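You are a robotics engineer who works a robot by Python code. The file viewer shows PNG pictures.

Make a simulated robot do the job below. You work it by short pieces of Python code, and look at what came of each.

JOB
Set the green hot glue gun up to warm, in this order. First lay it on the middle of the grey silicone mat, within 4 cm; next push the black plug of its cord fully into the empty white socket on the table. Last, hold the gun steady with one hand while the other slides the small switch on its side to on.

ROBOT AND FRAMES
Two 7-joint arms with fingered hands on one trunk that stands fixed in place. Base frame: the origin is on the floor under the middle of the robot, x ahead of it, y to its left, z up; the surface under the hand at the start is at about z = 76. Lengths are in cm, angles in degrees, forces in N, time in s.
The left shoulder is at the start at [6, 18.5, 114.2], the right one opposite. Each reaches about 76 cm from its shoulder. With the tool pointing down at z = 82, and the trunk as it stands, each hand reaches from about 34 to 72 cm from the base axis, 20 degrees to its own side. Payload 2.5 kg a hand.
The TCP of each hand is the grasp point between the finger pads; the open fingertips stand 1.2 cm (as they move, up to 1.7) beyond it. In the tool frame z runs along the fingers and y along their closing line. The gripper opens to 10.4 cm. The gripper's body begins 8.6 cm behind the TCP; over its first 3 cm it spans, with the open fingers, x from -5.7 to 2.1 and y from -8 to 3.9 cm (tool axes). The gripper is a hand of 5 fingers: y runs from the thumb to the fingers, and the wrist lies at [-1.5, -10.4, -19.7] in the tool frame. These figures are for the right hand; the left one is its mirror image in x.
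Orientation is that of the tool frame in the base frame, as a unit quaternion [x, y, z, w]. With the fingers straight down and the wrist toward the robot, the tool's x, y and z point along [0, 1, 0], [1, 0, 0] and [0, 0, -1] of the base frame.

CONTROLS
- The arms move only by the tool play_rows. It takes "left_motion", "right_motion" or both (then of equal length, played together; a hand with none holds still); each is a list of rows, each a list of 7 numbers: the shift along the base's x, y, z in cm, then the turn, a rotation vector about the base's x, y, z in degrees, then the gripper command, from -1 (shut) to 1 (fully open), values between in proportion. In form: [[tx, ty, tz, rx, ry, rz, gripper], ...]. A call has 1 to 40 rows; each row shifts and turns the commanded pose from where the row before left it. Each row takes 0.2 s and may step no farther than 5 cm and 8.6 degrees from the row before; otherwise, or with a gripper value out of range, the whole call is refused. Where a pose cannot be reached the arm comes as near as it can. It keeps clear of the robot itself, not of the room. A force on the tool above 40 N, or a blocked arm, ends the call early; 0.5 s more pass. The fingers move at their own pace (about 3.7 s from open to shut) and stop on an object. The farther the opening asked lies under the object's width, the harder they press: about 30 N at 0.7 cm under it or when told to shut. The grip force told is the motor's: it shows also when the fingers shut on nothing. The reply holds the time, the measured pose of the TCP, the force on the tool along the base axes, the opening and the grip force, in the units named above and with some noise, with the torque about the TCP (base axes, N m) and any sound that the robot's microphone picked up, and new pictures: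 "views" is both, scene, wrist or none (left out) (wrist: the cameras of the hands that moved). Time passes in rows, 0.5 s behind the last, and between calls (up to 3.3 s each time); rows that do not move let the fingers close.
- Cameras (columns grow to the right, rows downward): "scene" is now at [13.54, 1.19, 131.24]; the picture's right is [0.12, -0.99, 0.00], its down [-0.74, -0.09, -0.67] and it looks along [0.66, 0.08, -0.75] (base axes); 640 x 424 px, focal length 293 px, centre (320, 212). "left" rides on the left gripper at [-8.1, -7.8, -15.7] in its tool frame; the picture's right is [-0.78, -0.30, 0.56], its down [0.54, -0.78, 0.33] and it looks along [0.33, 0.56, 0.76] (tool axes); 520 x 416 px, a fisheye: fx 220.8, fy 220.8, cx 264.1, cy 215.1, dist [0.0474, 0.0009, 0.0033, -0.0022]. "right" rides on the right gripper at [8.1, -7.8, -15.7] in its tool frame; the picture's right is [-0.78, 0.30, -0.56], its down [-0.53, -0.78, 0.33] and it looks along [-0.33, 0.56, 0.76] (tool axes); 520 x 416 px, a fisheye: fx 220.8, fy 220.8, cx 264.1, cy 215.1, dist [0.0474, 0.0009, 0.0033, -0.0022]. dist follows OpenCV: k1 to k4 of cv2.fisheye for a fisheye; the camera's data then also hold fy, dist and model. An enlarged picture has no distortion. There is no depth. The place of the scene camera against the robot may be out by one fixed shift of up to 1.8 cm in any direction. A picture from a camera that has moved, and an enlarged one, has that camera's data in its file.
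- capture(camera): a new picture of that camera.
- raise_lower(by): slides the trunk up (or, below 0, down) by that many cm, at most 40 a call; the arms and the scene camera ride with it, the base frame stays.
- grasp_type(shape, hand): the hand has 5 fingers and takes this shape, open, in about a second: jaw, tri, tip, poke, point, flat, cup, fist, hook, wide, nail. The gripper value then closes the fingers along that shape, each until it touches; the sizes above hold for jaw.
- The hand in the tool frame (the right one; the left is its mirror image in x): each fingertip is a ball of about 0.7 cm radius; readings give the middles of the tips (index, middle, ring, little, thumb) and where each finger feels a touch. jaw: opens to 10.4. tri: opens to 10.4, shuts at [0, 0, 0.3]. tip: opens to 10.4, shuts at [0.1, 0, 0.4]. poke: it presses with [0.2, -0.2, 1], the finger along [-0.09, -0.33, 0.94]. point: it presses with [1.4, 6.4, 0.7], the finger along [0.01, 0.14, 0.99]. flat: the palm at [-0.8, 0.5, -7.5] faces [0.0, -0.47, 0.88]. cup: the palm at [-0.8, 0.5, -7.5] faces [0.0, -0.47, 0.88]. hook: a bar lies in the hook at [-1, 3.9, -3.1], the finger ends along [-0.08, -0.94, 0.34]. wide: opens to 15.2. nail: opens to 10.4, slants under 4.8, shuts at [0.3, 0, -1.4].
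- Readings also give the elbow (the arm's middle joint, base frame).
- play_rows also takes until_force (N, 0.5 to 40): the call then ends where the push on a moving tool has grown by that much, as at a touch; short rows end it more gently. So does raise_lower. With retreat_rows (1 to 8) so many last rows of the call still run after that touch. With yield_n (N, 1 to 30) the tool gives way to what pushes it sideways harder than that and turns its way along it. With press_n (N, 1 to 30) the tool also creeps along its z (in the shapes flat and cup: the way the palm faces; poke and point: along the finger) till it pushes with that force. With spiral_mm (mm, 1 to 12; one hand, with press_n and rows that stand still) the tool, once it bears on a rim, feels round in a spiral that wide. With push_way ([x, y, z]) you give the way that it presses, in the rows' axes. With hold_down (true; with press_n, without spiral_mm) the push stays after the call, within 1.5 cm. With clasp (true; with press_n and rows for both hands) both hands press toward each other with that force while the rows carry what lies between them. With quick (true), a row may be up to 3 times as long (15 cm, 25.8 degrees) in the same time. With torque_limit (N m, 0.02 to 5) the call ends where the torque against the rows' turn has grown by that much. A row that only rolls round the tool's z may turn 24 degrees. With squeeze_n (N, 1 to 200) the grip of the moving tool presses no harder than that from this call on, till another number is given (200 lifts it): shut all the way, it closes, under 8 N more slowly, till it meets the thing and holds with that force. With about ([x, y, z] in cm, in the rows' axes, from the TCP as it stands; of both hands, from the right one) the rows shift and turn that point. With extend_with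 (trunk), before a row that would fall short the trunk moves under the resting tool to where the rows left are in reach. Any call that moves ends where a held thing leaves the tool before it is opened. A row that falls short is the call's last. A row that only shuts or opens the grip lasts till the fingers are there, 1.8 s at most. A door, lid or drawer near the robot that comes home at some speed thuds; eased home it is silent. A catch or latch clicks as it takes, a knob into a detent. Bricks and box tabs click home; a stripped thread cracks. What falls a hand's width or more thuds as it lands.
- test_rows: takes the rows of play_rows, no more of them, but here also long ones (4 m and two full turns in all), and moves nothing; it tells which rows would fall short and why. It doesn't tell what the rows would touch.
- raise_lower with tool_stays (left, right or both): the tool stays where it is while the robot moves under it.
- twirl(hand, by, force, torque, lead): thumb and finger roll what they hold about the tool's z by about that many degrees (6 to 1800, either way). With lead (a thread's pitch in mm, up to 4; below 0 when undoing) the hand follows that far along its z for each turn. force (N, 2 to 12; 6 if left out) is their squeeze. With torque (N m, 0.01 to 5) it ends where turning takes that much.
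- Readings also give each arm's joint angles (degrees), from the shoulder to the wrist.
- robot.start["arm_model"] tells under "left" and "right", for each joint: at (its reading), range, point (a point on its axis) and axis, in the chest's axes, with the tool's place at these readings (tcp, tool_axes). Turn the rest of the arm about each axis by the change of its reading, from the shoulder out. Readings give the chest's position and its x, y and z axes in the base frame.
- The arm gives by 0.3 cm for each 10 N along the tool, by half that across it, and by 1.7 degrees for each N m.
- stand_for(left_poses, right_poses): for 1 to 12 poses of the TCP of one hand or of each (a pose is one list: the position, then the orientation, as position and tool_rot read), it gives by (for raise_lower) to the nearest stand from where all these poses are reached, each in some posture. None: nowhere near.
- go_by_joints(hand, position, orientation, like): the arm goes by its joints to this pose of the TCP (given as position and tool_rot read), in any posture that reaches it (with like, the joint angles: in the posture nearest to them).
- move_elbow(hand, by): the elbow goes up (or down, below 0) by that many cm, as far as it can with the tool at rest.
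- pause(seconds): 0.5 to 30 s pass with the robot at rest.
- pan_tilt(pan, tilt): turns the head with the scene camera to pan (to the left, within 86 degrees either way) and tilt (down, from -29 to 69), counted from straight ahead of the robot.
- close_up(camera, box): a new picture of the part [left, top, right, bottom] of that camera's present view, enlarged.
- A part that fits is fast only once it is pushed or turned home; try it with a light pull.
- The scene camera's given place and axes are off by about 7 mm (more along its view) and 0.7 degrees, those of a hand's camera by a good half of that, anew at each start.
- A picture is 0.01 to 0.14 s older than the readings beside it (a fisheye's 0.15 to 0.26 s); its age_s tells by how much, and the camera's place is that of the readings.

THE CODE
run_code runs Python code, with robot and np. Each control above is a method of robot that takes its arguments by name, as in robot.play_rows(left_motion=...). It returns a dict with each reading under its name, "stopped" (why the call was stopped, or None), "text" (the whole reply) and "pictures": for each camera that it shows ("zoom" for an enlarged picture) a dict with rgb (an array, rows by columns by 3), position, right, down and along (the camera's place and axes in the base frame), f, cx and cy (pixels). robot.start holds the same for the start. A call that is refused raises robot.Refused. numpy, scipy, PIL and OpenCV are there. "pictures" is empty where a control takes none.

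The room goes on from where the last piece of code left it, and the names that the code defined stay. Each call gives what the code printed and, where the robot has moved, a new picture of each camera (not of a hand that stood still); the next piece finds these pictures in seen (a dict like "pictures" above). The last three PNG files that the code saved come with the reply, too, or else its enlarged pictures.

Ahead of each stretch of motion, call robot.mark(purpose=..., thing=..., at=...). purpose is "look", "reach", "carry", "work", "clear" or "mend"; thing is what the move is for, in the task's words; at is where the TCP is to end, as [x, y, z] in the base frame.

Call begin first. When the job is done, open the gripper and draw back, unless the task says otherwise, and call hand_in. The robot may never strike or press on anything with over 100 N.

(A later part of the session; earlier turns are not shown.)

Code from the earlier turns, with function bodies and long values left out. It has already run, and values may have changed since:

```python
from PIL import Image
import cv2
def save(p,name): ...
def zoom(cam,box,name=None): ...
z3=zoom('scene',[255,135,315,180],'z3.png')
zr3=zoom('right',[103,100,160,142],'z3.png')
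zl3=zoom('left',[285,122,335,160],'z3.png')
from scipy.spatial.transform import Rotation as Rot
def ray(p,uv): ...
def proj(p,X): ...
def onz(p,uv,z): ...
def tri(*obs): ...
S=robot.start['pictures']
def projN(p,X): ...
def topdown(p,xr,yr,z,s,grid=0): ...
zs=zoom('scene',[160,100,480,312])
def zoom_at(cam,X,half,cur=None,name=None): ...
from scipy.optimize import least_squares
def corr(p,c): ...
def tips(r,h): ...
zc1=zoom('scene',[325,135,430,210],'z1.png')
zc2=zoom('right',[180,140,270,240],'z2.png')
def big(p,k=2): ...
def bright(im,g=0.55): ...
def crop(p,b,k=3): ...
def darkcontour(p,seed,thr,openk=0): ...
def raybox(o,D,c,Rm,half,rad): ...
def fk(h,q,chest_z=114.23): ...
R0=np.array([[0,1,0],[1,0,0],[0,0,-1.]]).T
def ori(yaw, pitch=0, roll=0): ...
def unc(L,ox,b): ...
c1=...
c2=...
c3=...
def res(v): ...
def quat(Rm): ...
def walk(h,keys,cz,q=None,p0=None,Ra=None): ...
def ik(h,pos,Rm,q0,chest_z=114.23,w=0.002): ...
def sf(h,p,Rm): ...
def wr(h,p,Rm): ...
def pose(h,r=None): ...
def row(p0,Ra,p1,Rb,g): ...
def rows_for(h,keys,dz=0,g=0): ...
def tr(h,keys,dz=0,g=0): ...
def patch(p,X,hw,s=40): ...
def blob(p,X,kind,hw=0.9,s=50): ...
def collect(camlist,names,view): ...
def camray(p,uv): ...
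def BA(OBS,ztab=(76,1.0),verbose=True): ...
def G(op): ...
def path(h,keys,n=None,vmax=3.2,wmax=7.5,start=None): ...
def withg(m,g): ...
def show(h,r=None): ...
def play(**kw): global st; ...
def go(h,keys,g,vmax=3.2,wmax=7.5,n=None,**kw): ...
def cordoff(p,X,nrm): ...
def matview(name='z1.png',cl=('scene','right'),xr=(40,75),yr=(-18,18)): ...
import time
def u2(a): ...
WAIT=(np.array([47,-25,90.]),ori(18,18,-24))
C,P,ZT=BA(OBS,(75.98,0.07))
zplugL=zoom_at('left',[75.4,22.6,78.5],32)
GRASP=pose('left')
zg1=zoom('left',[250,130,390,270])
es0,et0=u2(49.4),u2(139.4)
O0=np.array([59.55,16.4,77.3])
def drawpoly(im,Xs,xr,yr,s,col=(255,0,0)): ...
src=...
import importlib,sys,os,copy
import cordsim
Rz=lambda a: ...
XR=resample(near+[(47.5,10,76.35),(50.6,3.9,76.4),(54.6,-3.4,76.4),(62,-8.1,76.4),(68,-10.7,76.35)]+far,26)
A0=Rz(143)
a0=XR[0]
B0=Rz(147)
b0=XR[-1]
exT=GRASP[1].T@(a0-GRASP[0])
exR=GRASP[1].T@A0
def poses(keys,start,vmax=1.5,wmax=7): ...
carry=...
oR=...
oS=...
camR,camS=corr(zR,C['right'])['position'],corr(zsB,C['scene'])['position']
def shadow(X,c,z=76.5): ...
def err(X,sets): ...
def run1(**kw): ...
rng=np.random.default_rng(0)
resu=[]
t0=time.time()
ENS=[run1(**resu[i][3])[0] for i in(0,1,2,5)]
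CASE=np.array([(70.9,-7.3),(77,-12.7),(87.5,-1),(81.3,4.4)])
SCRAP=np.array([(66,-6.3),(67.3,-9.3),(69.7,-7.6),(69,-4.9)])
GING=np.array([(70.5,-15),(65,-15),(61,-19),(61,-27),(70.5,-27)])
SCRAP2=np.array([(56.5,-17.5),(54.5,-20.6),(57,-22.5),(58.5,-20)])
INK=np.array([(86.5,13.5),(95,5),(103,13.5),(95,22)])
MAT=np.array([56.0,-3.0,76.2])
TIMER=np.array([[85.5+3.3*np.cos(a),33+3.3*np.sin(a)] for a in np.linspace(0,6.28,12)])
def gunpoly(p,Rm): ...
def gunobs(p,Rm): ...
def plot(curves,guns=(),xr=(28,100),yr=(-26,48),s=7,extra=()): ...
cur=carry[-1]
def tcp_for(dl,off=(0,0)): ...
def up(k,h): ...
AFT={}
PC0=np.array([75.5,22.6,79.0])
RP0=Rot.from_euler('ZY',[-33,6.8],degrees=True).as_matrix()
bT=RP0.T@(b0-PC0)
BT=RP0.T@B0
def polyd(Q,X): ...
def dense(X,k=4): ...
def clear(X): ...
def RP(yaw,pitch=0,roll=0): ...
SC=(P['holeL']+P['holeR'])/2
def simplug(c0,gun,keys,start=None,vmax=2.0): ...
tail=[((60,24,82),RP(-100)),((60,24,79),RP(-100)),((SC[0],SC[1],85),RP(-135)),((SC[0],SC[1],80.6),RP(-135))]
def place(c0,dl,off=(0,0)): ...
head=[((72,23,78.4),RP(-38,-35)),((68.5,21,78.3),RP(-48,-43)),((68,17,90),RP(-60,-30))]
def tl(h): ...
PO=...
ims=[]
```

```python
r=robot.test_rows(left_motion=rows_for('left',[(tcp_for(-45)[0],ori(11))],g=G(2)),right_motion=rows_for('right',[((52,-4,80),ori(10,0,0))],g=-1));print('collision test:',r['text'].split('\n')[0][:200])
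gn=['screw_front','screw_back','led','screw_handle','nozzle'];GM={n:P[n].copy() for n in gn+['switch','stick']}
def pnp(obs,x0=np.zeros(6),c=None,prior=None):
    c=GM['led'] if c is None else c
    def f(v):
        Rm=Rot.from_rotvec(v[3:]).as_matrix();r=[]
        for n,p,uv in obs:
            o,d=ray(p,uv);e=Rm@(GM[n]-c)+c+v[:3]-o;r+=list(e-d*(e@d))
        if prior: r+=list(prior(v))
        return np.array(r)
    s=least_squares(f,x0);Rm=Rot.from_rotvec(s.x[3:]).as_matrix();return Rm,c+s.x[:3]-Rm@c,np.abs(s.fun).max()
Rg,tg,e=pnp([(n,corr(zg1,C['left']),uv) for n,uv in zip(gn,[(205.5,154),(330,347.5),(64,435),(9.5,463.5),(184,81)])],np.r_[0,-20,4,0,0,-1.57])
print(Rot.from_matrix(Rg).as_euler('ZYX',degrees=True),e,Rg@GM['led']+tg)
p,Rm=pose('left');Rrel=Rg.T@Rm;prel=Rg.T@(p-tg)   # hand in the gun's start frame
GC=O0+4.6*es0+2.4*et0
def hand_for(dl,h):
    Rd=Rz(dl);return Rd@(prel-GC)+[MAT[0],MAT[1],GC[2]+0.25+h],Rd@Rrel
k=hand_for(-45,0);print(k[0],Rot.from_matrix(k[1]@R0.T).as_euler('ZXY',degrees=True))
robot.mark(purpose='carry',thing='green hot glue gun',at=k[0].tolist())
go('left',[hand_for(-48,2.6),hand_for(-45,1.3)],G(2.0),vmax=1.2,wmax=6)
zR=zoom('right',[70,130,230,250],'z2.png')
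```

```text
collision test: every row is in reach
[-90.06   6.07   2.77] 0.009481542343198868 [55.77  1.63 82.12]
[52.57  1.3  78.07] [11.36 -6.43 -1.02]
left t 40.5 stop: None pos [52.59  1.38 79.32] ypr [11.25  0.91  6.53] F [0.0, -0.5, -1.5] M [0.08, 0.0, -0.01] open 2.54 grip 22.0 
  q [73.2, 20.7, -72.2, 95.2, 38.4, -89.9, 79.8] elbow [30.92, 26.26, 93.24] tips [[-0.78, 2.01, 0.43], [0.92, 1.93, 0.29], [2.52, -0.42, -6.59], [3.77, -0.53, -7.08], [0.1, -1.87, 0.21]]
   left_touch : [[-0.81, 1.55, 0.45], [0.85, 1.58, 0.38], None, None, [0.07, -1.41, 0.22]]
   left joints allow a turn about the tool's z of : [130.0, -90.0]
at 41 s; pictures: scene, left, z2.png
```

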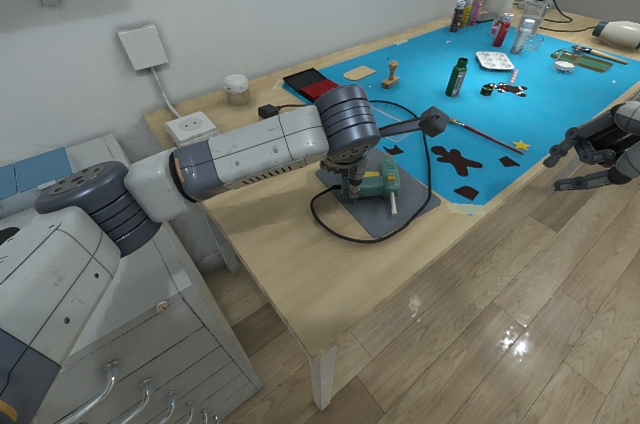

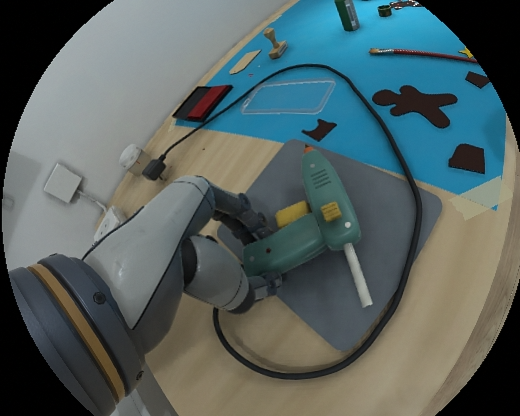

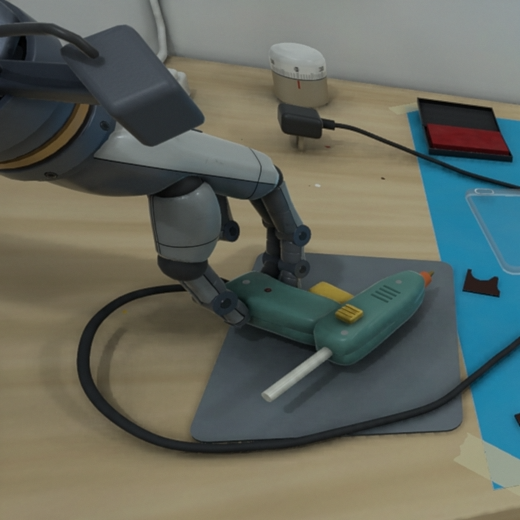

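```python
play(left_motion=[[0,0,-0.4,0,0,0,G(2.0)]]*2+[[0,0,-0.15,0,0,0,G(2.0)]]*5,until_force=3)
for a in[(10,0,0),(25,20,-15),(25,20,-30),(15,25,-30),(20,15,-40)]:
    r=robot.test_rows(right_motion=rows_for('right',[((52.7,-5.5,80.2),ori(*a))],g=-1));print(a,r['text'].split('\n')[0][:200])
z=zoom('right',[110,160,210,240],'z2.png')
```

```text
left t 42.1 stop: None pos [52.66  1.32 77.9 ] ypr [11.25  0.91  6.53] F [-0.3, 0.0, -0.9] M [0.06, 0.01, 0.01] open 2.54 grip 21.8 
  q [71.6, 20.7, -73.0, 94.8, 36.8, -88.5, 80.2] elbow [30.65, 25.87, 92.58] tips [[-0.78, 2.01, 0.43], [0.92, 1.93, 0.29], [2.52, -0.42, -6.59], [3.77, -0.53, -7.08], [0.1, -1.87, 0.21]]
   left_touch : [[-0.76, 1.54, 0.4], [0.92, 1.56, 0.32], None, None, [0.05, -1.44, 0.22]]
   left joints allow a turn about the tool's z of : [130.0, -90.0]
(10, 0, 0) every row is in reach
(25, 20, -15) every row is in reach
(25, 20, -30) every row is in reach
(15, 25, -30) every row is in reach
(20, 15, -40) every row is in reach
at 42 s; pictures: scene, left, z2.png
```

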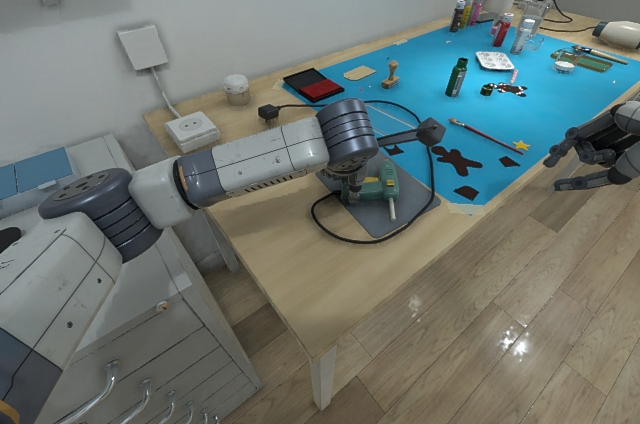

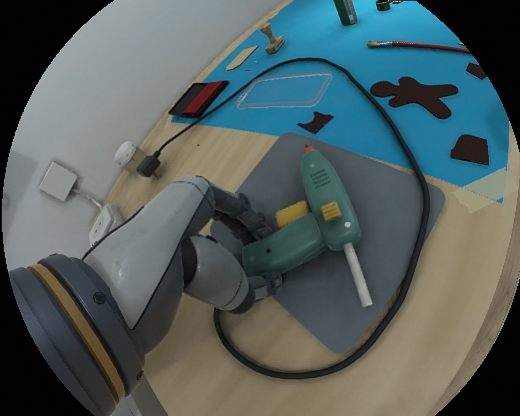

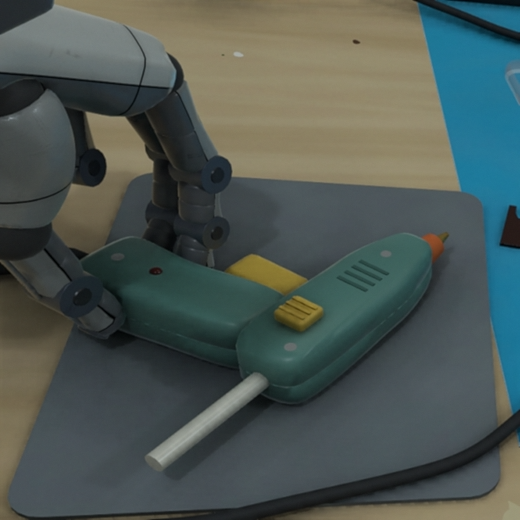

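```python
play(left_motion=[[0,0,-0.1,0,0,0,G(2.0)]]*3,until_force=2.5)
robot.mark(purpose='clear',thing='green hot glue gun',at=[54,4,84])
play(left_motion=[[0,0,0,0,0,0,G(5.0)]])
zR=zoom('right',[70,130,230,250],'z2.png')
zL=zoom('left',[200,40,450,390]);zsB=zoom('scene',[250,85,490,255])
```

```text
left t 43.2 stop: stopped in row 3 (left hand): the force on the tool changed by as much as was asked; the commanded pose now lies on the row's line, as far along as the tool got pos [52.67  1.37 77.89] ypr [11.25  0.91  6.53] F [-0.2, 0.1, 1.5] M [0.08, 0.03, 0.0] open 2.49 grip 21.7 
  q [71.5, 20.7, -73.0, 94.8, 36.8, -88.4, 80.1] elbow [30.84, 26.35, 92.64] tips [[-0.89, 1.95, 0.37], [0.92, 1.93, 0.29], [2.52, -0.42, -6.59], [3.77, -0.53, -7.08], [-0.07, -1.89, 0.3]]
   left_touch : [[-0.88, 1.51, 0.31], [0.81, 1.68, 0.33], None, None, [-0.02, -1.56, 0.12]]
   left joints allow a turn about the tool's z of : [130.0, -90.0]
   stopped in row 3 (left hand) : the force on the tool changed by as much as was asked; the commanded pose now lies on the row's line, as far along as the tool got
left t 44.8 stop: None pos [52.67  1.34 77.86] ypr [11.23  1.23  6.56] F [-0.3, -0.2, 0.7] M [0.0, 0.0, 0.02] open 4.99 grip 0.2 
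  q [71.4, 20.8, -73.0, 94.9, 36.7, -88.3, 80.2] elbow [30.84, 26.35, 92.64] tips [[-0.92, 3.22, 0.41], [0.89, 3.22, 0.37], [2.44, -0.72, -5.63], [3.6, -0.73, -6.18], [-0.05, -3.25, 0.35]]
   left_mean force : [-0.08, 0.34, 0.29]
   right_mean force : [-0.04, -0.11, -0.02]
   left joints allow a turn about the tool's z of : [130.0, -90.0]
at 45 s; pictures: scene, left, z2.png
```

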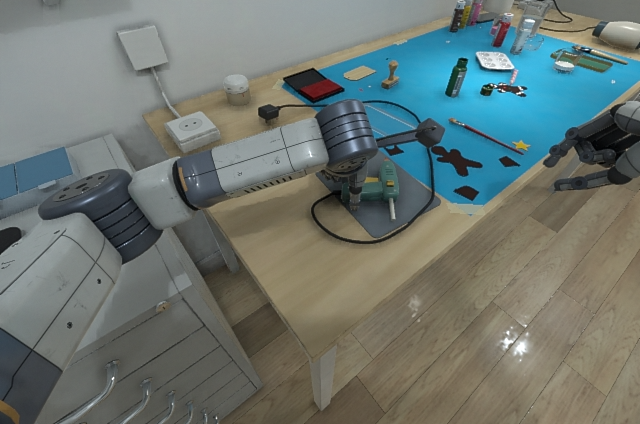

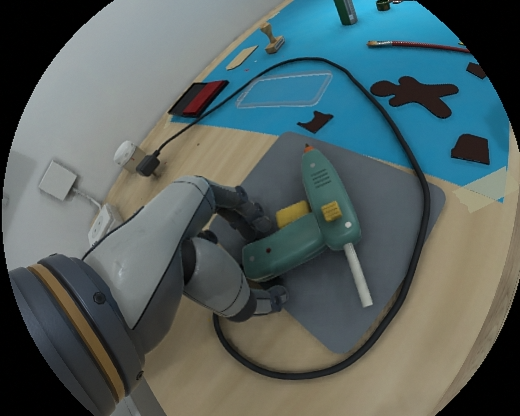

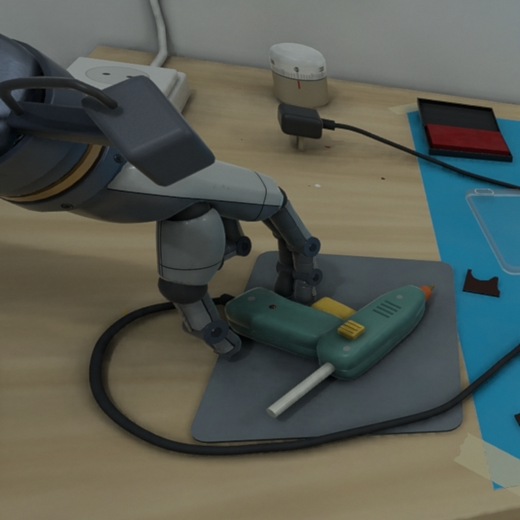

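```python
xr,yr=(34,94),(-24,28)
cl=robot.capture(camera='left')['pictures']['left']
a=topdown(corr(cl,C['left']),xr,yr,76.4,14,4);b=topdown(corr(zsB,C['scene']),xr,yr,76.4,14,4)
GUNK=(Rz(-45)@(GRASP[0]-GC)+[MAT[0],MAT[1],GC[2]+0.22],Rz(-45)@GRASP[1])
k48=(Rz(-48)@(GRASP[0]-GC)+[MAT[0],MAT[1],GC[2]+2.85],Rz(-48)@GRASP[1])
carry2=poses([k48,up(GUNK,1.3),GUNK],cur,1.0)
ENS2=[]
for c0 in ENS:
    c=copy.deepcopy(c0)
    for p,Rm in carry2: c.step(p+Rm@exT,Rm@exR,b0,B0)
    ENS2.append(c)
for im,cp in((a,cl['position']),(b,camS)):
    drawpoly(im,gunpoly(*GUNK),xr,yr,14,(255,255,0))
    for c in ENS2: cv2.polylines(im,[np.array([((yr[1]-x[1])*14,(xr[1]-x[0])*14) for x in shadow(c.X,cp,76.4)]).astype(np.int32)],False,(255,0,0),1)
Image.fromarray(np.hstack([a,b])).save('z1.png')
zp1=zoom_at('scene',PC0,14);zp2=zoom_at('left',PC0,20);zp3=zoom_at('right',PC0,14)
Image.fromarray(bright(np.hstack([zp1['rgb'],zp2['rgb'][48:472],zp3['rgb'][48:472]]))).save('z2.png')
```

```text
at 45 s; pictures: z1.png, z2.png
```

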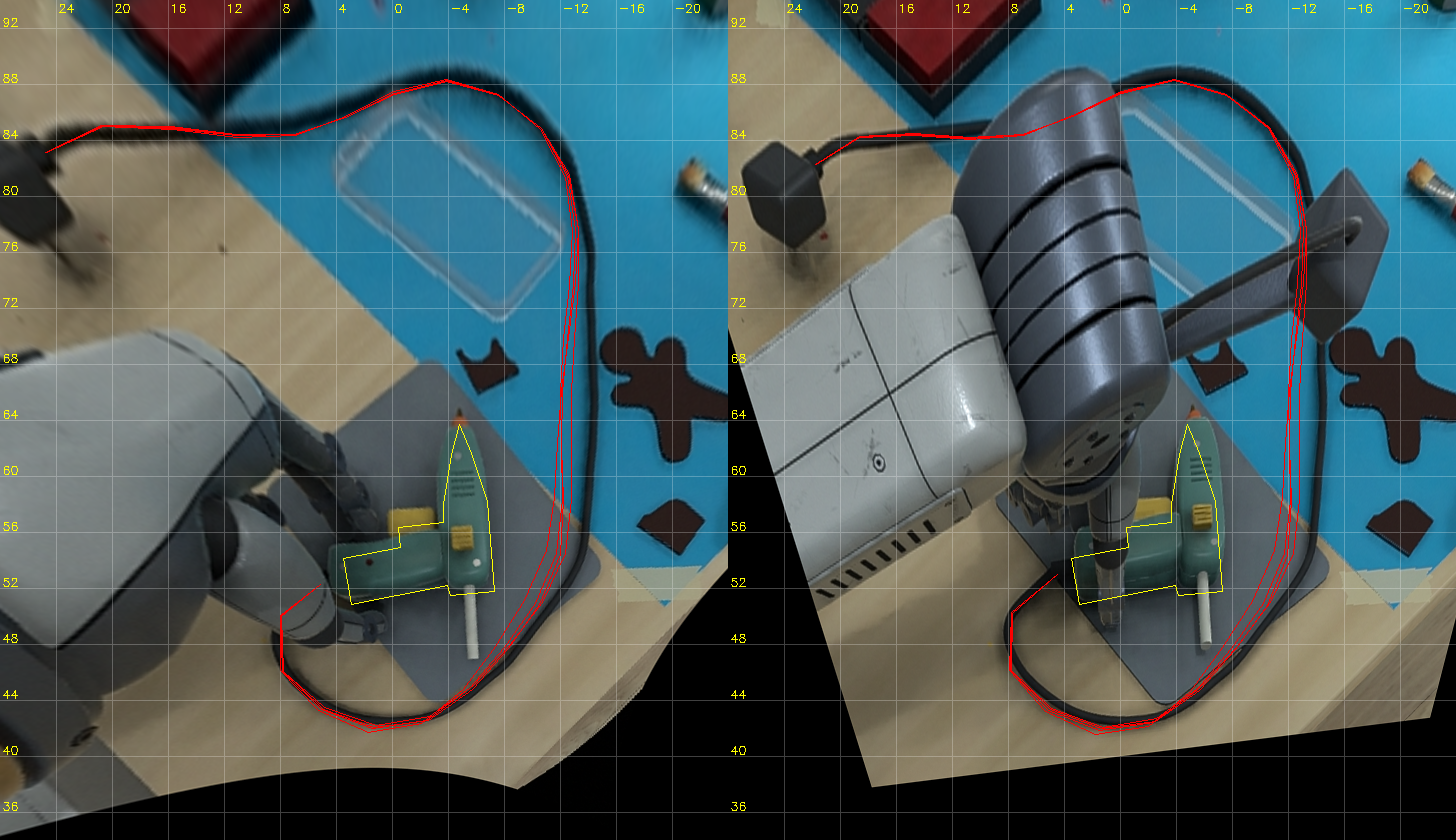

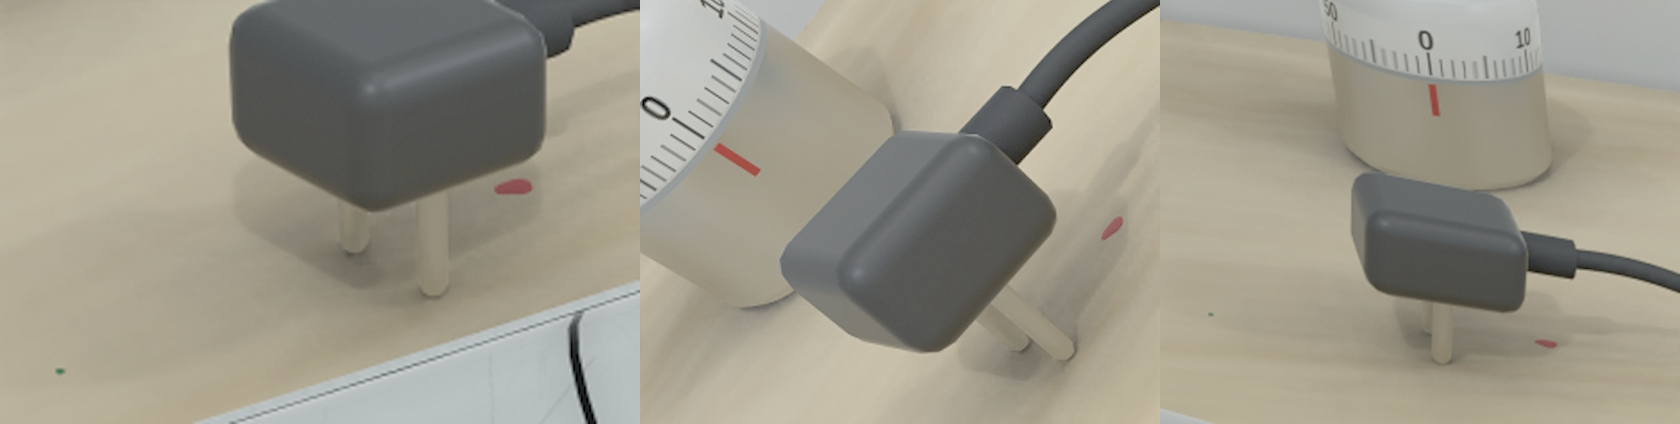

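```python
def ridge(p,X,T,w=1.6):
    o=p['position'];n=np.cross(X-o,T);n/=np.linalg.norm(n);t=np.linspace(-w,w,81);uv=projN(p,X+t[:,None]*n).astype(np.float32)
    H,W=p['rgb'].shape[:2]
    if uv.min()<1 or uv[:,0].max()>W-1 or uv[:,1].max()>H-1: return None
    v=cv2.remap(np.asarray(p['rgb']).astype(np.float32).max(2),uv[None,:,0]-.5,uv[None,:,1]-.5,cv2.INTER_LINEAR)[0]
    k=int(0.25/(t[1]-t[0]));sc=[np.minimum(v[i-2*k-2],v[i+2*k+2])-v[i-k:i+k+1].mean() if 2*k+2<=i<81-2*k-2 else -99 for i in range(81)]
    i=int(np.argmax(sc));return (n,t[i]) if sc[i]>18 else None
def refine(X,views,its=4,flat=None,N=50):
    X=resample(X,N)
    for _ in range(its):
        T=np.gradient(X,axis=0);T/=np.linalg.norm(T,axis=1)[:,None];L=np.cross([0,0,1.],T);L/=np.linalg.norm(L,axis=1)[:,None];A=[];b=[];n=N+1
        def add(d,v,w):
            r=np.zeros(2*n)
            for i,c in d: r[i]+=c*w
            A.append(r);b.append(v*w)
        for i in range(1,N):
            for p in views:
                r=ridge(p,X[i],T[i])
                if r: add([(i,r[0]@L[i]),(n+i,r[0][2])],r[1],1/(1+(r[1]/0.8)**2)**.5)
            add([(i-1,1),(i,-2),(i+1,1)],0,1);add([(n+i-1,1),(n+i,-2),(n+i+1,1)],-(X[i-1,2]-2*X[i,2]+X[i+1,2]),3)
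            if flat(i/N): add([(n+i,1)],76.38-X[i,2],3)
        for i in(0,N,n,n+N): add([(i,1)],0,5)
        d=np.linalg.lstsq(np.array(A),np.array(b),rcond=None)[0];X=X+L*d[:n,None];X[:,2]+=d[n:];X=resample(X,N)
    return X
def fitplug(V,x0,dims=None,free=True):
    VD=[(p['position'],np.array([ray(p,uv)[1] for uv in c])) for p,c in V]
    def res(v):
        Rm=RP(*v[3:6]);dm=v[6:10] if dims is None else dims
        return np.concatenate([raybox(o,D,v[:3],Rm,dm[:3],dm[3]) for o,D in VD])
    s=least_squares(res,np.r_[x0,[1.95,1.75,1.17,0.52]] if dims is None else x0,jac='3-point');return s.x,np.std(s.fun)
c4=np.array([(u-640,v+48) for u,v in[(781,263),(785,280),(820,312),(860,339),(900,348),(935,351),(955,343),(1000,294),(1048,238),(1056,215),(1047,195),(1030,176),(950,133),(905,131),(885,141),(835,196),(792,245)]])
V=[(corr(z3,C['scene']),c1),(corr(zr3,C['right']),c2),(corr(zl3,C['left']),c3),(corr(zp2,C['left']),c4)]
v,e=fitplug(V,np.r_[PC0,-33,7,0]);print(v,e);PD=v[6:10];PC0=v[:3];RP0=RP(*v[3:6])
pa=tri((corr(zp1,C['scene']),(433,290)),(corr(zp2,C['left']),(1066-640,352+48)),(corr(zp3,C['right']),(1441-1160,359+48)));pb=tri((corr(zp1,C['scene']),(354,248)),(corr(zp2,C['left']),(1022-640,345+48)),(corr(zp3,C['right']),(1431-1160,330+48)))
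print(pa,pb,RP0.T@(pa[0]-PC0),RP0.T@(pb[0]-PC0))
b0=tri((V[0][0],(320,177)),(V[1][0],(371,286)),(V[2][0],(254,168)),(V[3][0],(1029-640,105+48)))[0];print(b0,RP0.T@(b0-PC0))
XR[-1]=b0
XR2=refine(XR,[corr(zs,C['scene']),corr(S['right'],C['right']),corr(S['left'],C['left']),corr(zc1,C['scene']),corr(zc2,C['right']),corr(zplugL,C['left']),corr(zr3,C['right']),corr(z3,C['scene']),corr(zl3,C['left'])],flat=lambda s:0.08<s<0.7)
print(np.linalg.norm(np.diff(XR2,axis=0),axis=1).sum());print(XR2[::2].T)
im=topdown(corr(zs,C['scene']),xr,yr,76.4,14,0);cv2.polylines(im,[np.array([((yr[1]-x[1])*14,(xr[1]-x[0])*14) for x in shadow(XR2,corr(zs,C['scene'])['position'],76.4)]).astype(np.int32)],False,(255,0,0),1);Image.fromarray(im).save('z1.png')
```

```text
[ 75.51  22.56  79.03 -32.8    7.54   0.43   1.96   1.76   1.17   0.54] 0.022723782161033556
(array([74.66, 21.99, 76.09]), array([0.07, 0.1 , 0.14])) (array([75.75, 23.57, 76.06]), array([0.07, 0.12, 0.17])) [-0.01 -0.96 -2.96] [ 0.05  0.95 -2.99]
[78.43 20.58 78.82] [ 3.52 -0.09  0.26]
101.58269169415476
[[ 52.54  48.7   46.41  46.12  46.65  47.89  49.66  51.62  53.51  56.14  59.62  63.13  66.9   70.78  74.71  78.77  82.64  85.81  87.75  87.81  86.44
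   85.03  84.14  83.    81.26  78.43]
 [ 23.74  24.42  21.28  17.23  13.2    9.33   5.66   2.1   -1.5   -4.55  -6.66  -8.7  -10.24 -11.45 -12.5  -12.43 -11.3   -8.79  -5.25  -1.22   2.6
    6.42  10.36  14.22  17.83  20.59]
 [ 77.25  76.78  76.48  76.37  76.37  76.38  76.38  76.38  76.38  76.38  76.38  76.38  76.38  76.37  76.38  76.38  76.38  76.36  76.27  76.19  76.23
   76.44  76.84  77.42  78.1   78.83]]
at 45 s; pictures: z1.png
```

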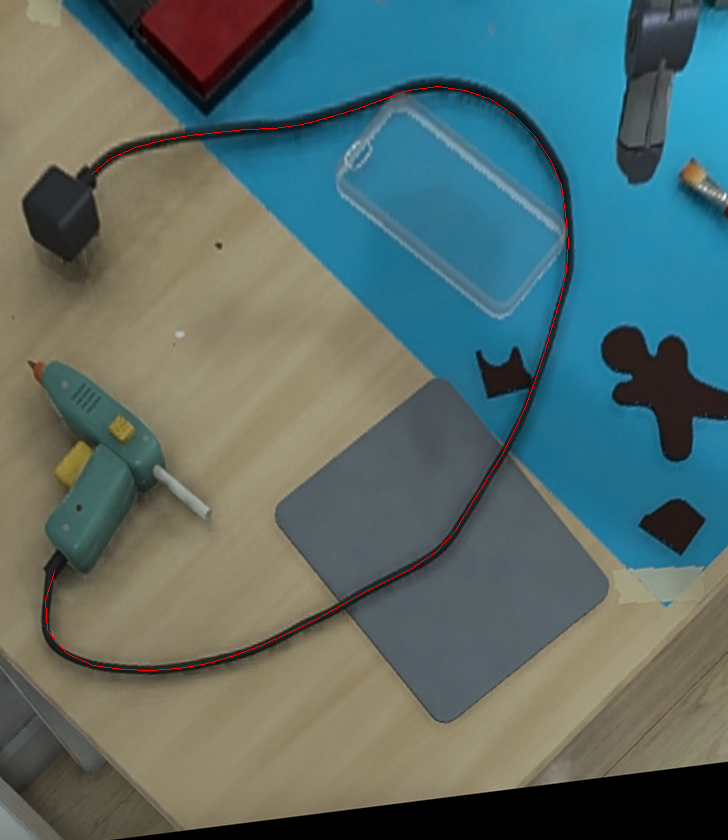

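```python
src2=src.replace("ke=1.,Xrest=None","ke=1.,Xrest=None,kt=1.").replace("s.k=np.full(N+1,EI/s.l);s.k[[0,-1]]*=ke","s.k=np.full((N+1,3),EI/s.l);s.k[[0,-1]]*=ke;s.k[:,0]*=kt").replace("(s.k*(r**2).sum(1)).sum()","(s.k*r**2).sum()").replace("s.k[:,None]","s.k")
open('cordsim.py','w').write(src2);importlib.reload(cordsim);from cordsim import *
XR2[:,2]=np.maximum(XR2[:,2],76.36);XRn=resample(XR2,28)
X31n=resample(np.vstack([XR2[:8],[(48.5,10,76.38),(52.6,4.5,76.4),(56.8,-1.7,76.4),(63.2,-6.7,76.4),(68,-9.7,76.38),(75.8,-13.1,76.38),(82,-12.8,76.38),(86.4,-9.7,76.38),(88.4,-4.5,76.38)],XR2[39:]]),28)
print([np.linalg.norm(np.diff(x,axis=0),axis=1).sum() for x in(XRn,X31n)])
X45=refine(np.vstack([ENS2[0].X[:7],[(48,-8.6,76.4),(54,-13.2,76.4),(62,-14.4,76.4),(70,-14.3,76.4),(76,-14.1,76.4),(82,-12.9,76.4),(86.5,-9.7,76.4),(88.5,-4.3,76.4)],XR2[39:]]),[corr(zsB,C['scene']),corr(cl,C['left']),corr(zR,C['right'])],flat=lambda s:0.2<s<0.75)
print(np.linalg.norm(np.diff(X45,axis=0),axis=1).sum())
def run2(**kw):
    c=Cord(X31n,A0,B0,Xrest=XRn,**kw)
    for _ in range(2): c.step(a0,A0,b0,B0)
    for p,Rm in carry: c.step(p+Rm@exT,Rm@exR,b0,B0)
    e1=err(c.X,[(oR,camR),(oS,camS)])
    for p,Rm in carry2: c.step(p+Rm@exT,Rm@exR,b0,B0)
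    e2=np.sqrt(np.mean(np.linalg.norm(resample(c.X,300)[None]-X45[:,None],axis=2).min(1)**2))
    return c,e1,e2
resu=[];t0=time.time()
while time.time()-t0<100:
    kw=dict(EI=float(np.exp(rng.uniform(np.log(1000),np.log(15000)))),mu=float(rng.uniform(0.3,1.3)),rest=float(rng.choice([1.,1.,0.8])),ke=float(np.exp(rng.uniform(np.log(0.1),np.log(4)))),kt=float(rng.choice([1,1,0.7,0.3])))
    kw['jf']=float(rng.choice([0,0,0.01,0.03])*kw['EI'])
    c,e1,e2=run2(**kw);resu.append((e1+e2,e1,e2,kw))
resu.sort(key=lambda x:x[0]);print(len(resu))
for r in resu[:16]: print(np.round(r[:3],2),{k:round(v,2) for k,v in r[3].items()})
```

```text
Traceback (most recent call last):
  File "code46", line 3, in <module>
    open('cordsim.py','w').write(src2);importlib.reload(cordsim);from cordsim import *
                                       ~~~~~~~~~~~~~~~~^^^^^^^^^
ImportError: module cordsim not in sys.modules
at 45 s; pictures: none, as the robot has not moved
```

```python
exec(src2,globals())
XR2[:,2]=np.maximum(XR2[:,2],76.36);XRn=resample(XR2,28)
X31n=resample(np.vstack([XR2[:8],[(48.5,10,76.38),(52.6,4.5,76.4),(56.8,-1.7,76.4),(63.2,-6.7,76.4),(68,-9.7,76.38),(75.8,-13.1,76.38),(82,-12.8,76.38),(86.4,-9.7,76.38),(88.4,-4.5,76.38)],XR2[39:]]),28)
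print([np.linalg.norm(np.diff(x,axis=0),axis=1).sum() for x in(XRn,X31n)])
X45=refine(np.vstack([ENS2[0].X[:7],[(48,-8.6,76.4),(54,-13.2,76.4),(62,-14.4,76.4),(70,-14.3,76.4),(76,-14.1,76.4),(82,-12.9,76.4),(86.5,-9.7,76.4),(88.5,-4.3,76.4)],XR2[39:]]),[corr(zsB,C['scene']),corr(cl,C['left']),corr(zR,C['right'])],flat=lambda s:0.2<s<0.75)
print(np.linalg.norm(np.diff(X45,axis=0),axis=1).sum())
def run2(**kw):
    c=Cord(X31n,A0,B0,Xrest=XRn,**kw)
    for _ in range(2): c.step(a0,A0,b0,B0)
    for p,Rm in carry: c.step(p+Rm@exT,Rm@exR,b0,B0)
    e1=err(c.X,[(oR,camR),(oS,camS)])
    for p,Rm in carry2: c.step(p+Rm@exT,Rm@exR,b0,B0)
    e2=np.sqrt(np.mean(np.linalg.norm(resample(c.X,300)[None]-X45[:,None],axis=2).min(1)**2))
    return c,e1,e2
resu=[];t0=time.time()
while time.time()-t0<100:
    kw=dict(EI=float(np.exp(rng.uniform(np.log(1000),np.log(15000)))),mu=float(rng.uniform(0.3,1.3)),rest=float(rng.choice([1.,1.,0.8])),ke=float(np.exp(rng.uniform(np.log(0.1),np.log(4)))),kt=float(rng.choice([1,1,0.7,0.3])))
    kw['jf']=float(rng.choice([0,0,0.01,0.03])*kw['EI'])
    c,e1,e2=run2(**kw);resu.append((e1+e2,e1,e2,kw))
resu.sort(key=lambda x:x[0]);print(len(resu))
for r in resu[:16]: print(np.round(r[:3],2),{k:round(v,2) for k,v in r[3].items()})
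```

```text
[np.float64(101.23705579207179), np.float64(101.33808260130964)]
100.64873856477676
345
[1.06 0.78 0.27] {'EI': 6355.25, 'mu': 1.2, 'rest': 1.0, 'ke': 0.41, 'kt': 0.3, 'jf': 0.0}
[1.15 0.64 0.51] {'EI': 6921.73, 'mu': 1.06, 'rest': 0.8, 'ke': 0.25, 'kt': 0.3, 'jf': 69.22}
[1.2 0.6 0.6] {'EI': 5102.29, 'mu': 1.15, 'rest': 0.8, 'ke': 0.27, 'kt': 1.0, 'jf': 0.0}
[1.23 0.71 0.52] {'EI': 4951.47, 'mu': 0.96, 'rest': 0.8, 'ke': 0.53, 'kt': 0.3, 'jf': 0.0}
[1.3  1.02 0.29] {'EI': 7007.32, 'mu': 1.23, 'rest': 1.0, 'ke': 3.59, 'kt': 0.3, 'jf': 0.0}
[1.34 1.11 0.23] {'EI': 4674.34, 'mu': 0.86, 'rest': 1.0, 'ke': 0.74, 'kt': 0.7, 'jf': 46.74}
[1.35 1.09 0.26] {'EI': 5089.97, 'mu': 1.0, 'rest': 1.0, 'ke': 0.78, 'kt': 0.3, 'jf': 0.0}
[1.35 0.77 0.58] {'EI': 4283.86, 'mu': 1.13, 'rest': 1.0, 'ke': 1.2, 'kt': 1.0, 'jf': 0.0}
[1.36 1.08 0.28] {'EI': 6486.35, 'mu': 1.26, 'rest': 1.0, 'ke': 1.14, 'kt': 1.0, 'jf': 0.0}
[1.39 0.88 0.51] {'EI': 3276.59, 'mu': 0.85, 'rest': 1.0, 'ke': 1.55, 'kt': 0.3, 'jf': 0.0}
[1.39 0.84 0.56] {'EI': 2359.14, 'mu': 0.65, 'rest': 1.0, 'ke': 2.93, 'kt': 0.3, 'jf': 23.59}
[1.41 0.74 0.67] {'EI': 3527.67, 'mu': 0.74, 'rest': 0.8, 'ke': 1.26, 'kt': 1.0, 'jf': 35.28}
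[1.44 1.11 0.33] {'EI': 2921.91, 'mu': 0.68, 'rest': 1.0, 'ke': 2.71, 'kt': 0.3, 'jf': 0.0}
[1.45 0.86 0.58] {'EI': 3843.31, 'mu': 0.66, 'rest': 0.8, 'ke': 2.66, 'kt': 0.7, 'jf': 115.3}
[1.45 0.62 0.83] {'EI': 5261.27, 'mu': 1.18, 'rest': 1.0, 'ke': 0.4, 'kt': 0.7, 'jf': 52.61}
[1.48 1.01 0.47] {'EI': 2450.03, 'mu': 0.65, 'rest': 1.0, 'ke': 3.44, 'kt': 1.0, 'jf': 0.0}
at 45 s; pictures: none, as the robot has not moved
```

```python
ENS3=[run2(**resu[i][3])[0] for i in(0,2,5,7,10)]
bT=RP0.T@(b0-PC0);BT=RP0.T@B0
GING=np.array([(70.3,-15),(67.8,-14.8),(65.3,-15.6),(61,-19),(61,-27),(70.5,-27)])
CASE=np.array([(71.2,-6.8),(71.2,-7.9),(75.9,-12.1),(77.2,-12.1),(86.4,-1.3),(86.4,0),(81.6,4),(80.4,4)])
HREL=lambda rho:ori(90,0,rho)   # tool orientation in the plug frame
def reach(keys,start,rho=-40):
    return np.array([np.linalg.norm(wr('left',q,Rq@HREL(rho))-[6,18.5,100.24]) for q,Rq in poses(keys,start,2.0)])
PINS=PC0+RP0@[0,0,-2.97]
def tilt(th): return (PINS+RP(-32.8,th)@[0,0,2.97],RP(-32.8,th))
def K(x,y,z,ps,th=0,ro=0): return (np.array([x,y,z],float),RP(ps,th,ro))
def trial(PO,ens=ENS3,start=None,name='z1.png',skip=3):
    ims=[]
    for n,keys in PO.items():
        rs=[simplug(c0,GUNK,keys,start) for c0 in ens];noz=gunpoly(*GUNK)[4]
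        print(n,'reach %.1f'%reach(keys[skip:],keys[skip-1] if skip else start).max(),'case',np.array([r[2][:,0].min() for r in rs]),'scrap',np.array([r[2][:,1].min() for r in rs]),'ging',np.array([r[2][:,2].min()-r[2][0,2] for r in rs]),'end scrap',np.array([r[2][-1,1] for r in rs]))
        im=plot([r[0].X for r in rs],[gunpoly(*GUNK)],xr=(36,92),s=6.5)
        for j in(0,-1):
            im2=plot(rs[j][1][::4],[],xr=(36,92),s=6.5);im=np.minimum(im,(im2*0.4+245*0.6).astype(np.uint8))
        cv2.putText(im,n,(5,20),0,0.6,(0,0,0),1);ims.append(im)
    while len(ims)%3: ims.append(ims[0]*0)
    Image.fromarray(np.vstack([np.hstack(ims[i:i+3]) for i in range(0,len(ims),3)])).save(name);return rs
T0=[tilt(-18),tilt(-43)];END=[K(SC[0],SC[1],86,-135),K(SC[0],SC[1],80.6,-135)]
PO={'a':T0+[K(67.5,20,78.25,-55,-43),K(65,19,92,-60,-40),K(58,24,106,-80,-20),K(58,36,104,-110,0)]+END,
'b':T0+[K(67.5,17,78.25,-55,-43),K(65,17,92,-60,-40),K(56,24,106,-70,-40),K(57,36,104,-110,-15)]+END,
'c':T0+[K(67.5,20,78.25,-55,-43),K(65,19,92,-60,-40),K(60,24,110,-95,10),K(62,36,108,-120,15)]+END,
'd':T0+[K(66,18,78.25,-45,-43),K(63,18,92,-50,-43),K(55,26,102,-65,-40),K(57,38,98,-105,-15)]+END,
'e':T0+[K(67.5,20,78.25,-55,-43),K(65,19,92,-60,-40,-15),K(58,24,106,-80,-20,-25),K(58,36,104,-110,0,-20)]+END,
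'f':T0+[K(67.5,20,78.25,-55,-43),K(66,19,92,-60,-40,15),K(60,24,106,-80,-20,30),K(60,36,104,-110,0,25)]+END}
rs=trial(PO)
```

```text
a reach 51.6 case [-0.77 -0.89 -0.39 -0.52 -1.03] scrap [-1.28 -1.26 -0.65 -0.65 -1.77] ging [-1.16 -1.46 -0.97 -1.18 -1.  ] end scrap [ 0.28 -0.37 -0.03  1.19  2.62]
b reach 51.8 case [-0.57 -0.73  0.1  -0.24 -0.8 ] scrap [ 0.27 -0.4   0.17  0.61  0.32] ging [-1.33 -1.67 -2.03 -1.39 -1.6 ] end scrap [ 0.27 -0.4   0.17  1.46  3.25]
c reach 52.3 case [-0.67 -0.76 -0.51 -0.56 -0.98] scrap [-1.01 -0.56 -0.57 -0.94 -1.59] ging [-1.16 -1.47 -0.97 -1.2  -1.01] end scrap [ 0.5  -0.56  0.5   1.58  3.4 ]
d reach 51.2 case [-0.76 -0.89 -0.41 -0.57 -1.03] scrap [-0.86 -1.54 -0.58 -0.31 -1.44] ging [-1.23 -1.53 -1.07 -1.24 -1.03] end scrap [-0.35 -0.42 -0.37  0.61  1.69]
e reach 57.2 case [-0.75 -0.86 -0.43 -0.48 -0.95] scrap [-0.64 -1.51 -0.05 -0.5  -1.68] ging [-1.13 -1.55 -1.04 -1.22 -1.1 ] end scrap [ 0.43 -0.22  0.07  1.4   2.75]
f reach 51.5 case [-0.8  -0.82 -0.41 -0.54 -1.04] scrap [-1.36 -1.57 -1.05 -0.73 -1.45] ging [-1.12 -1.33 -0.84 -1.11 -0.87] end scrap [-0.3  -0.73 -0.22  0.53  1.84]
at 45 s; pictures: z1.png
```

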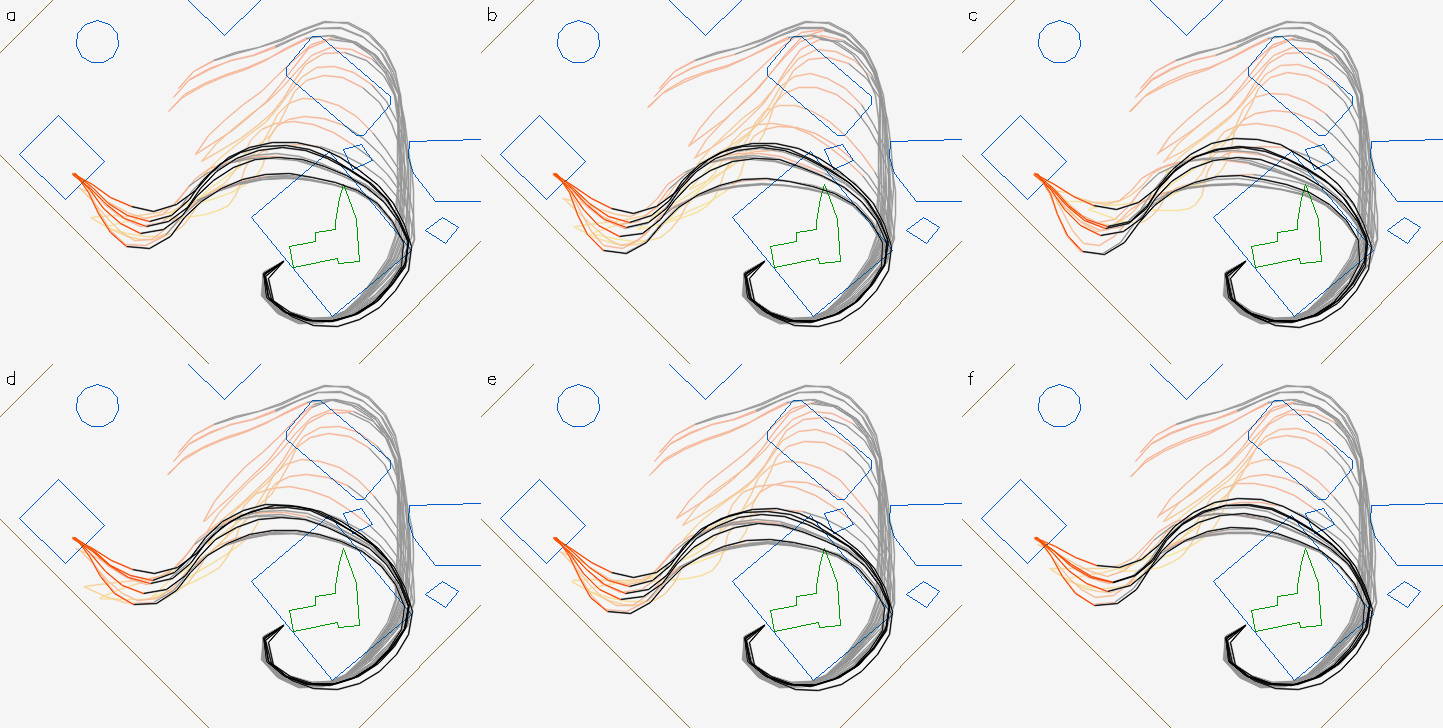

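```python
for x,y,ps in[(67.5,20,-55),(67.5,23,-55),(67.5,26,-55),(66,24,-42),(69,23,-70),(69,26,-70),(69.5,24,-85)]:
    keys=T0+[K(x,y,78.25,ps,-43)];rs=[simplug(c0,GUNK,keys) for c0 in ENS3]
    dep=[polyd(CASE,dense(r[0].X))[dense(r[0].X)[:,2]<77.2].min()-0.3 for r in rs]
    print(x,y,ps,'reach %.1f'%np.linalg.norm(wr('left',keys[-1][0],keys[-1][1]@HREL(-40))-[6,18.5,100.24]),'case',np.array(dep),'ging',np.array([r[2][:,2].min()-r[2][0,2] for r in rs]),'M',rs[0][3][-1,1])
PO={'a':T0+[K(67.5,23,78.25,-55,-43),K(64,20,95,-60,-40),K(56,24,114,-80,-20),K(56,37,110,-110,0)]+END,
'b':T0+[K(67.5,23,78.25,-55,-43),K(64,20,95,-60,-40),K(54,26,110,-70,-35),K(53,39,106,-105,-10)]+END,
'c':T0+[K(67.5,23,78.25,-55,-43),K(64,20,95,-60,-40),K(57,24,116,-90,0),K(60,38,114,-120,20)]+END}
rs=trial(PO)
```

```text
67.5 20 -55 reach 51.6 case [ 0.25 -0.94  1.3   0.66 -0.34] ging [-0.74 -0.81 -0.62 -0.81 -0.5 ] M 387.662545948394
67.5 23 -55 reach 51.5 case [-1.59 -2.14  0.12  0.41 -2.3 ] ging [-0.93 -0.96 -0.5  -0.95 -0.59] M 373.22543883148796
67.5 26 -55 reach 51.7 case [-2.62 -2.86 -2.61 -1.77 -2.95] ging [-0.98 -1.07 -0.47 -1.13 -0.62] M 363.3497506383872
66 24 -42 reach 51.2 case [-2.4  -2.5  -1.93 -1.   -2.45] ging [-1.02 -1.09 -0.56 -1.1  -0.66] M 344.66768899454377
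69 23 -70 reach 52.5 case [-0.95 -1.58  0.09  0.62 -1.99] ging [-0.93 -0.98 -0.61 -1.01 -0.69] M 418.530667718036
69 26 -70 reach 52.7 case [-2.45 -2.52 -2.14 -1.39 -2.88] ging [-1.1  -1.17 -0.65 -1.22 -0.76] M 403.3436756841112
69.5 24 -85 reach 53.4 case [-1.02 -2.29 -0.89  0.23 -2.84] ging [-1.08 -1.15 -0.78 -1.23 -0.88] M 474.6581813913549
a reach 52.4 case [-0.71 -0.85 -0.67 -0.59 -1.01] scrap [1.6  0.56 1.05 1.55 0.39] ging [-1.33 -1.54 -0.79 -1.38 -1.06] end scrap [1.88 0.56 1.05 2.56 4.94]
b reach 51.5 case [-0.72 -0.85 -0.68 -0.6  -1.02] scrap [ 1.41  0.63  1.55  1.42 -0.  ] ging [-1.32 -1.53 -0.79 -1.37 -1.06] end scrap [2.44 1.36 1.56 2.97 5.14]
c reach 53.3 case [-0.75 -0.88 -0.63 -0.52 -1.06] scrap [1.42 0.19 1.4  1.38 0.17] ging [-1.32 -1.54 -0.78 -1.38 -1.06] end scrap [1.98 0.19 1.4  2.47 5.32]
at 45 s; pictures: z1.png
```

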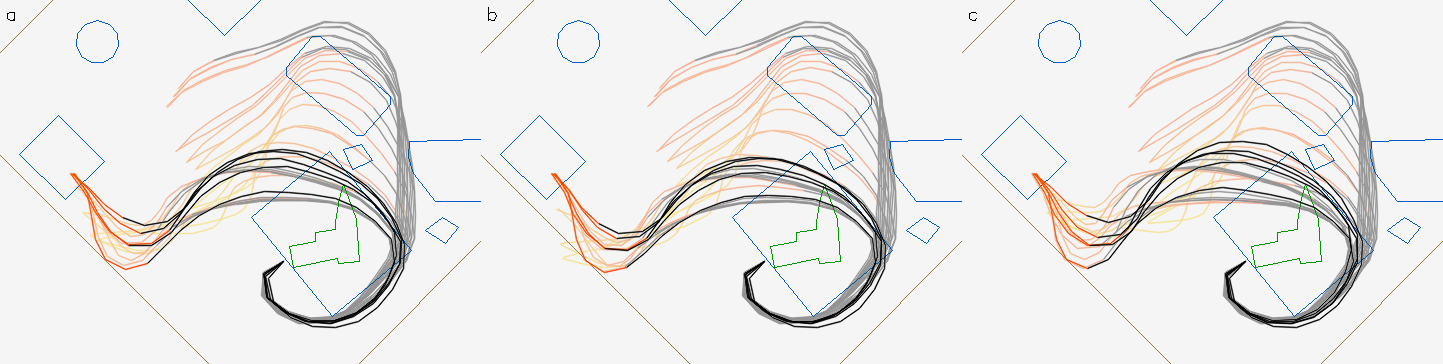

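```python
RG=ori(57,0,46);PG=PC0+RP0@[0,0,0.3]-RG@[0,0,0.33];PRE=PG-RG@[0,0,3.5]+[0,0,1.5]
print(PG,PRE,np.linalg.norm(wr('left',PG,RG)-[6,18.5,100.24]))
robot.mark(purpose='reach',thing='black plug',at=PG.tolist())
p,Rm=pose('left')
go('left',[(p+[0.1,0.6,4.5],ori(12,1,8)),((62,13,86),ori(35,0,27)),(PRE,RG)],G(5.4))
st=robot.grasp_type(shape='tip',hand='left');show('left')
zq=zoom_at('left',PC0,45,name='z1.png');zq2=zoom_at('right',PC0+[-3,3,2],26,name='z2.png')
```

```text
[75.34 22.67 79.56] [73.23 24.04 83.49] 51.649003302152764
left t 48.0 stop: None pos [73.23 24.05 83.45] ypr [56.96 -0.4  45.93] F [0.1, 0.4, -0.5] M [0.0, -0.01, 0.01] open 5.25 grip 0.1 
  q [69.3, 27.1, -51.4, 52.7, 26.8, -51.8, 97.6] elbow [29.6, 29.42, 92.48] tips [[-0.91, 3.36, 0.39], [0.9, 3.36, 0.39], [2.5, -0.77, -5.49], [3.73, -0.76, -6.12], [0.1, -3.53, 0.33]]
   left joints allow a turn about the tool's z of : [50.0, -30.0]
left t 48.9 stop: None pos [73.3  24.   83.42] ypr [56.96 -0.4  45.93] F [0.0, 0.3, 0.4] M [-0.03, 0.01, 0.01] open 9.5 grip 0.1 
  q [69.3, 27.0, -51.5, 52.6, 26.6, -51.9, 97.7] elbow [29.6, 29.42, 92.48] tips [[-0.11, 5.53, 0.28], [0.91, -0.25, -4.45], [2.5, -0.77, -5.49], [3.73, -0.76, -6.12], [0.0, -5.9, 0.23]]
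at 49 s; pictures: scene, left, z1.png, z2.png
```

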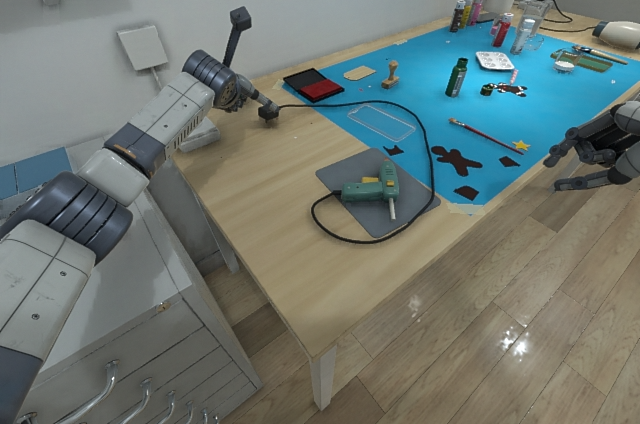

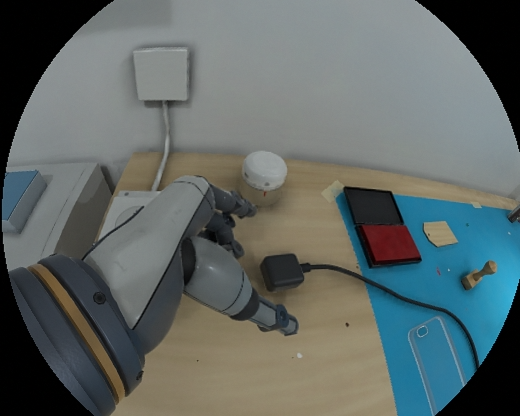

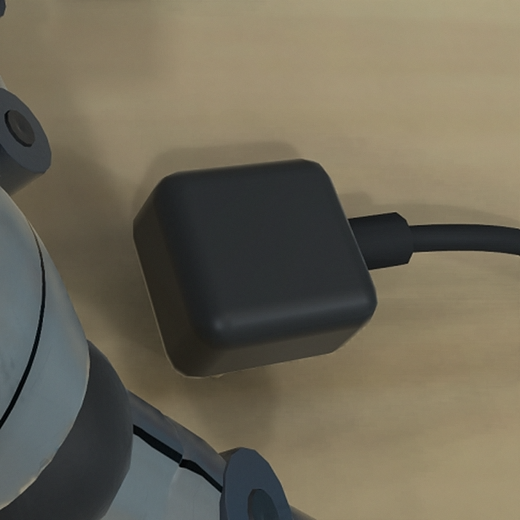

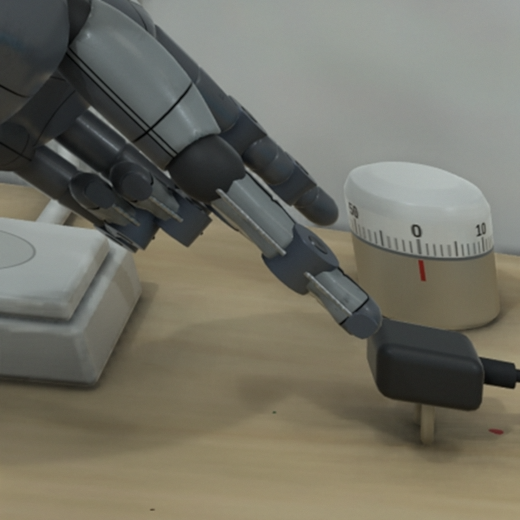

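```python
_s=rng.normal(size=(400,3));_s/=np.linalg.norm(_s,axis=1)[:,None];PLUGPTS=np.sign(_s)*(PD[:3]-PD[3])+_s*PD[3]
def drawplug(p,cam,c,Rm,im=None,col=(255,0,0)):
    q=corr(p,C[cam]);im=bright(np.asarray(p['rgb']).astype(np.uint8),0.7).copy() if im is None else im
    cv2.polylines(im,[cv2.convexHull((projN(q,PLUGPTS@Rm.T+c)*16-8).astype(np.int32))],True,col,1,cv2.LINE_AA,4)
    for y in(-.95,.95):
        uv=projN(q,np.array([[0,y,-1.17],[0,y,-3.1]])@Rm.T+c);cv2.line(im,tuple(uv[0].astype(int)),tuple(uv[1].astype(int)),col,1)
    uv=proj(q,c+Rm@bT);cv2.drawMarker(im,(int(uv[0]),int(uv[1])),col,0,8,1)
    return im
c5=np.array([(133,228),(138,260),(152,310),(166,355),(178,373),(195,377),(260,366),(330,353),(352,338),(374,313),(377,298),(370,275),(345,210),(325,170),(305,159),(240,166),(178,172),(162,180),(145,203)])
V.append((corr(zq,C['left']),c5))
v,e=fitplug([V[3],V[4],V[4],V[0]],np.r_[PC0,-33,7,0],PD);print(v,e)
Image.fromarray(drawplug(zq,'left',PC0,RP0)).save('z1.png')
if np.linalg.norm(v[:3]-PC0)<0.4:
    PG=v[:3]+RP0@[0,0,0.3]-RG@[0,0,0.33]
    go('left',[(PG,RG)],G(4.8),n=9,until_force=5)
    zq=zoom_at('left',PC0,50,name='z2.png');zq2=zoom_at('right',PC0+[-3,3,1],22,name='z3.png')
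```

```text
[ 75.42  22.53  79.07 -34.56   7.45  -0.46] 0.026257493486023846
left t 51.6 stop: None pos [75.36 22.68 79.56] ypr [57.36 -0.42 46.  ] F [0.6, 0.1, -1.0] M [0.01, 0.02, 0.0] open 4.77 grip 0.0 
  q [70.3, 18.4, -52.1, 36.1, 23.9, -42.3, 97.2] elbow [31.18, 25.54, 92.63] tips [[0.09, 3.16, 0.34], [0.79, -0.38, -4.7], [2.5, -0.77, -5.49], [3.73, -0.76, -6.12], [0.0, -3.2, 0.35]]
   left joints allow a turn about the tool's z of : [40.0, -10.0]
at 52 s; pictures: scene, left, z1.png, z2.png, z3.png
```

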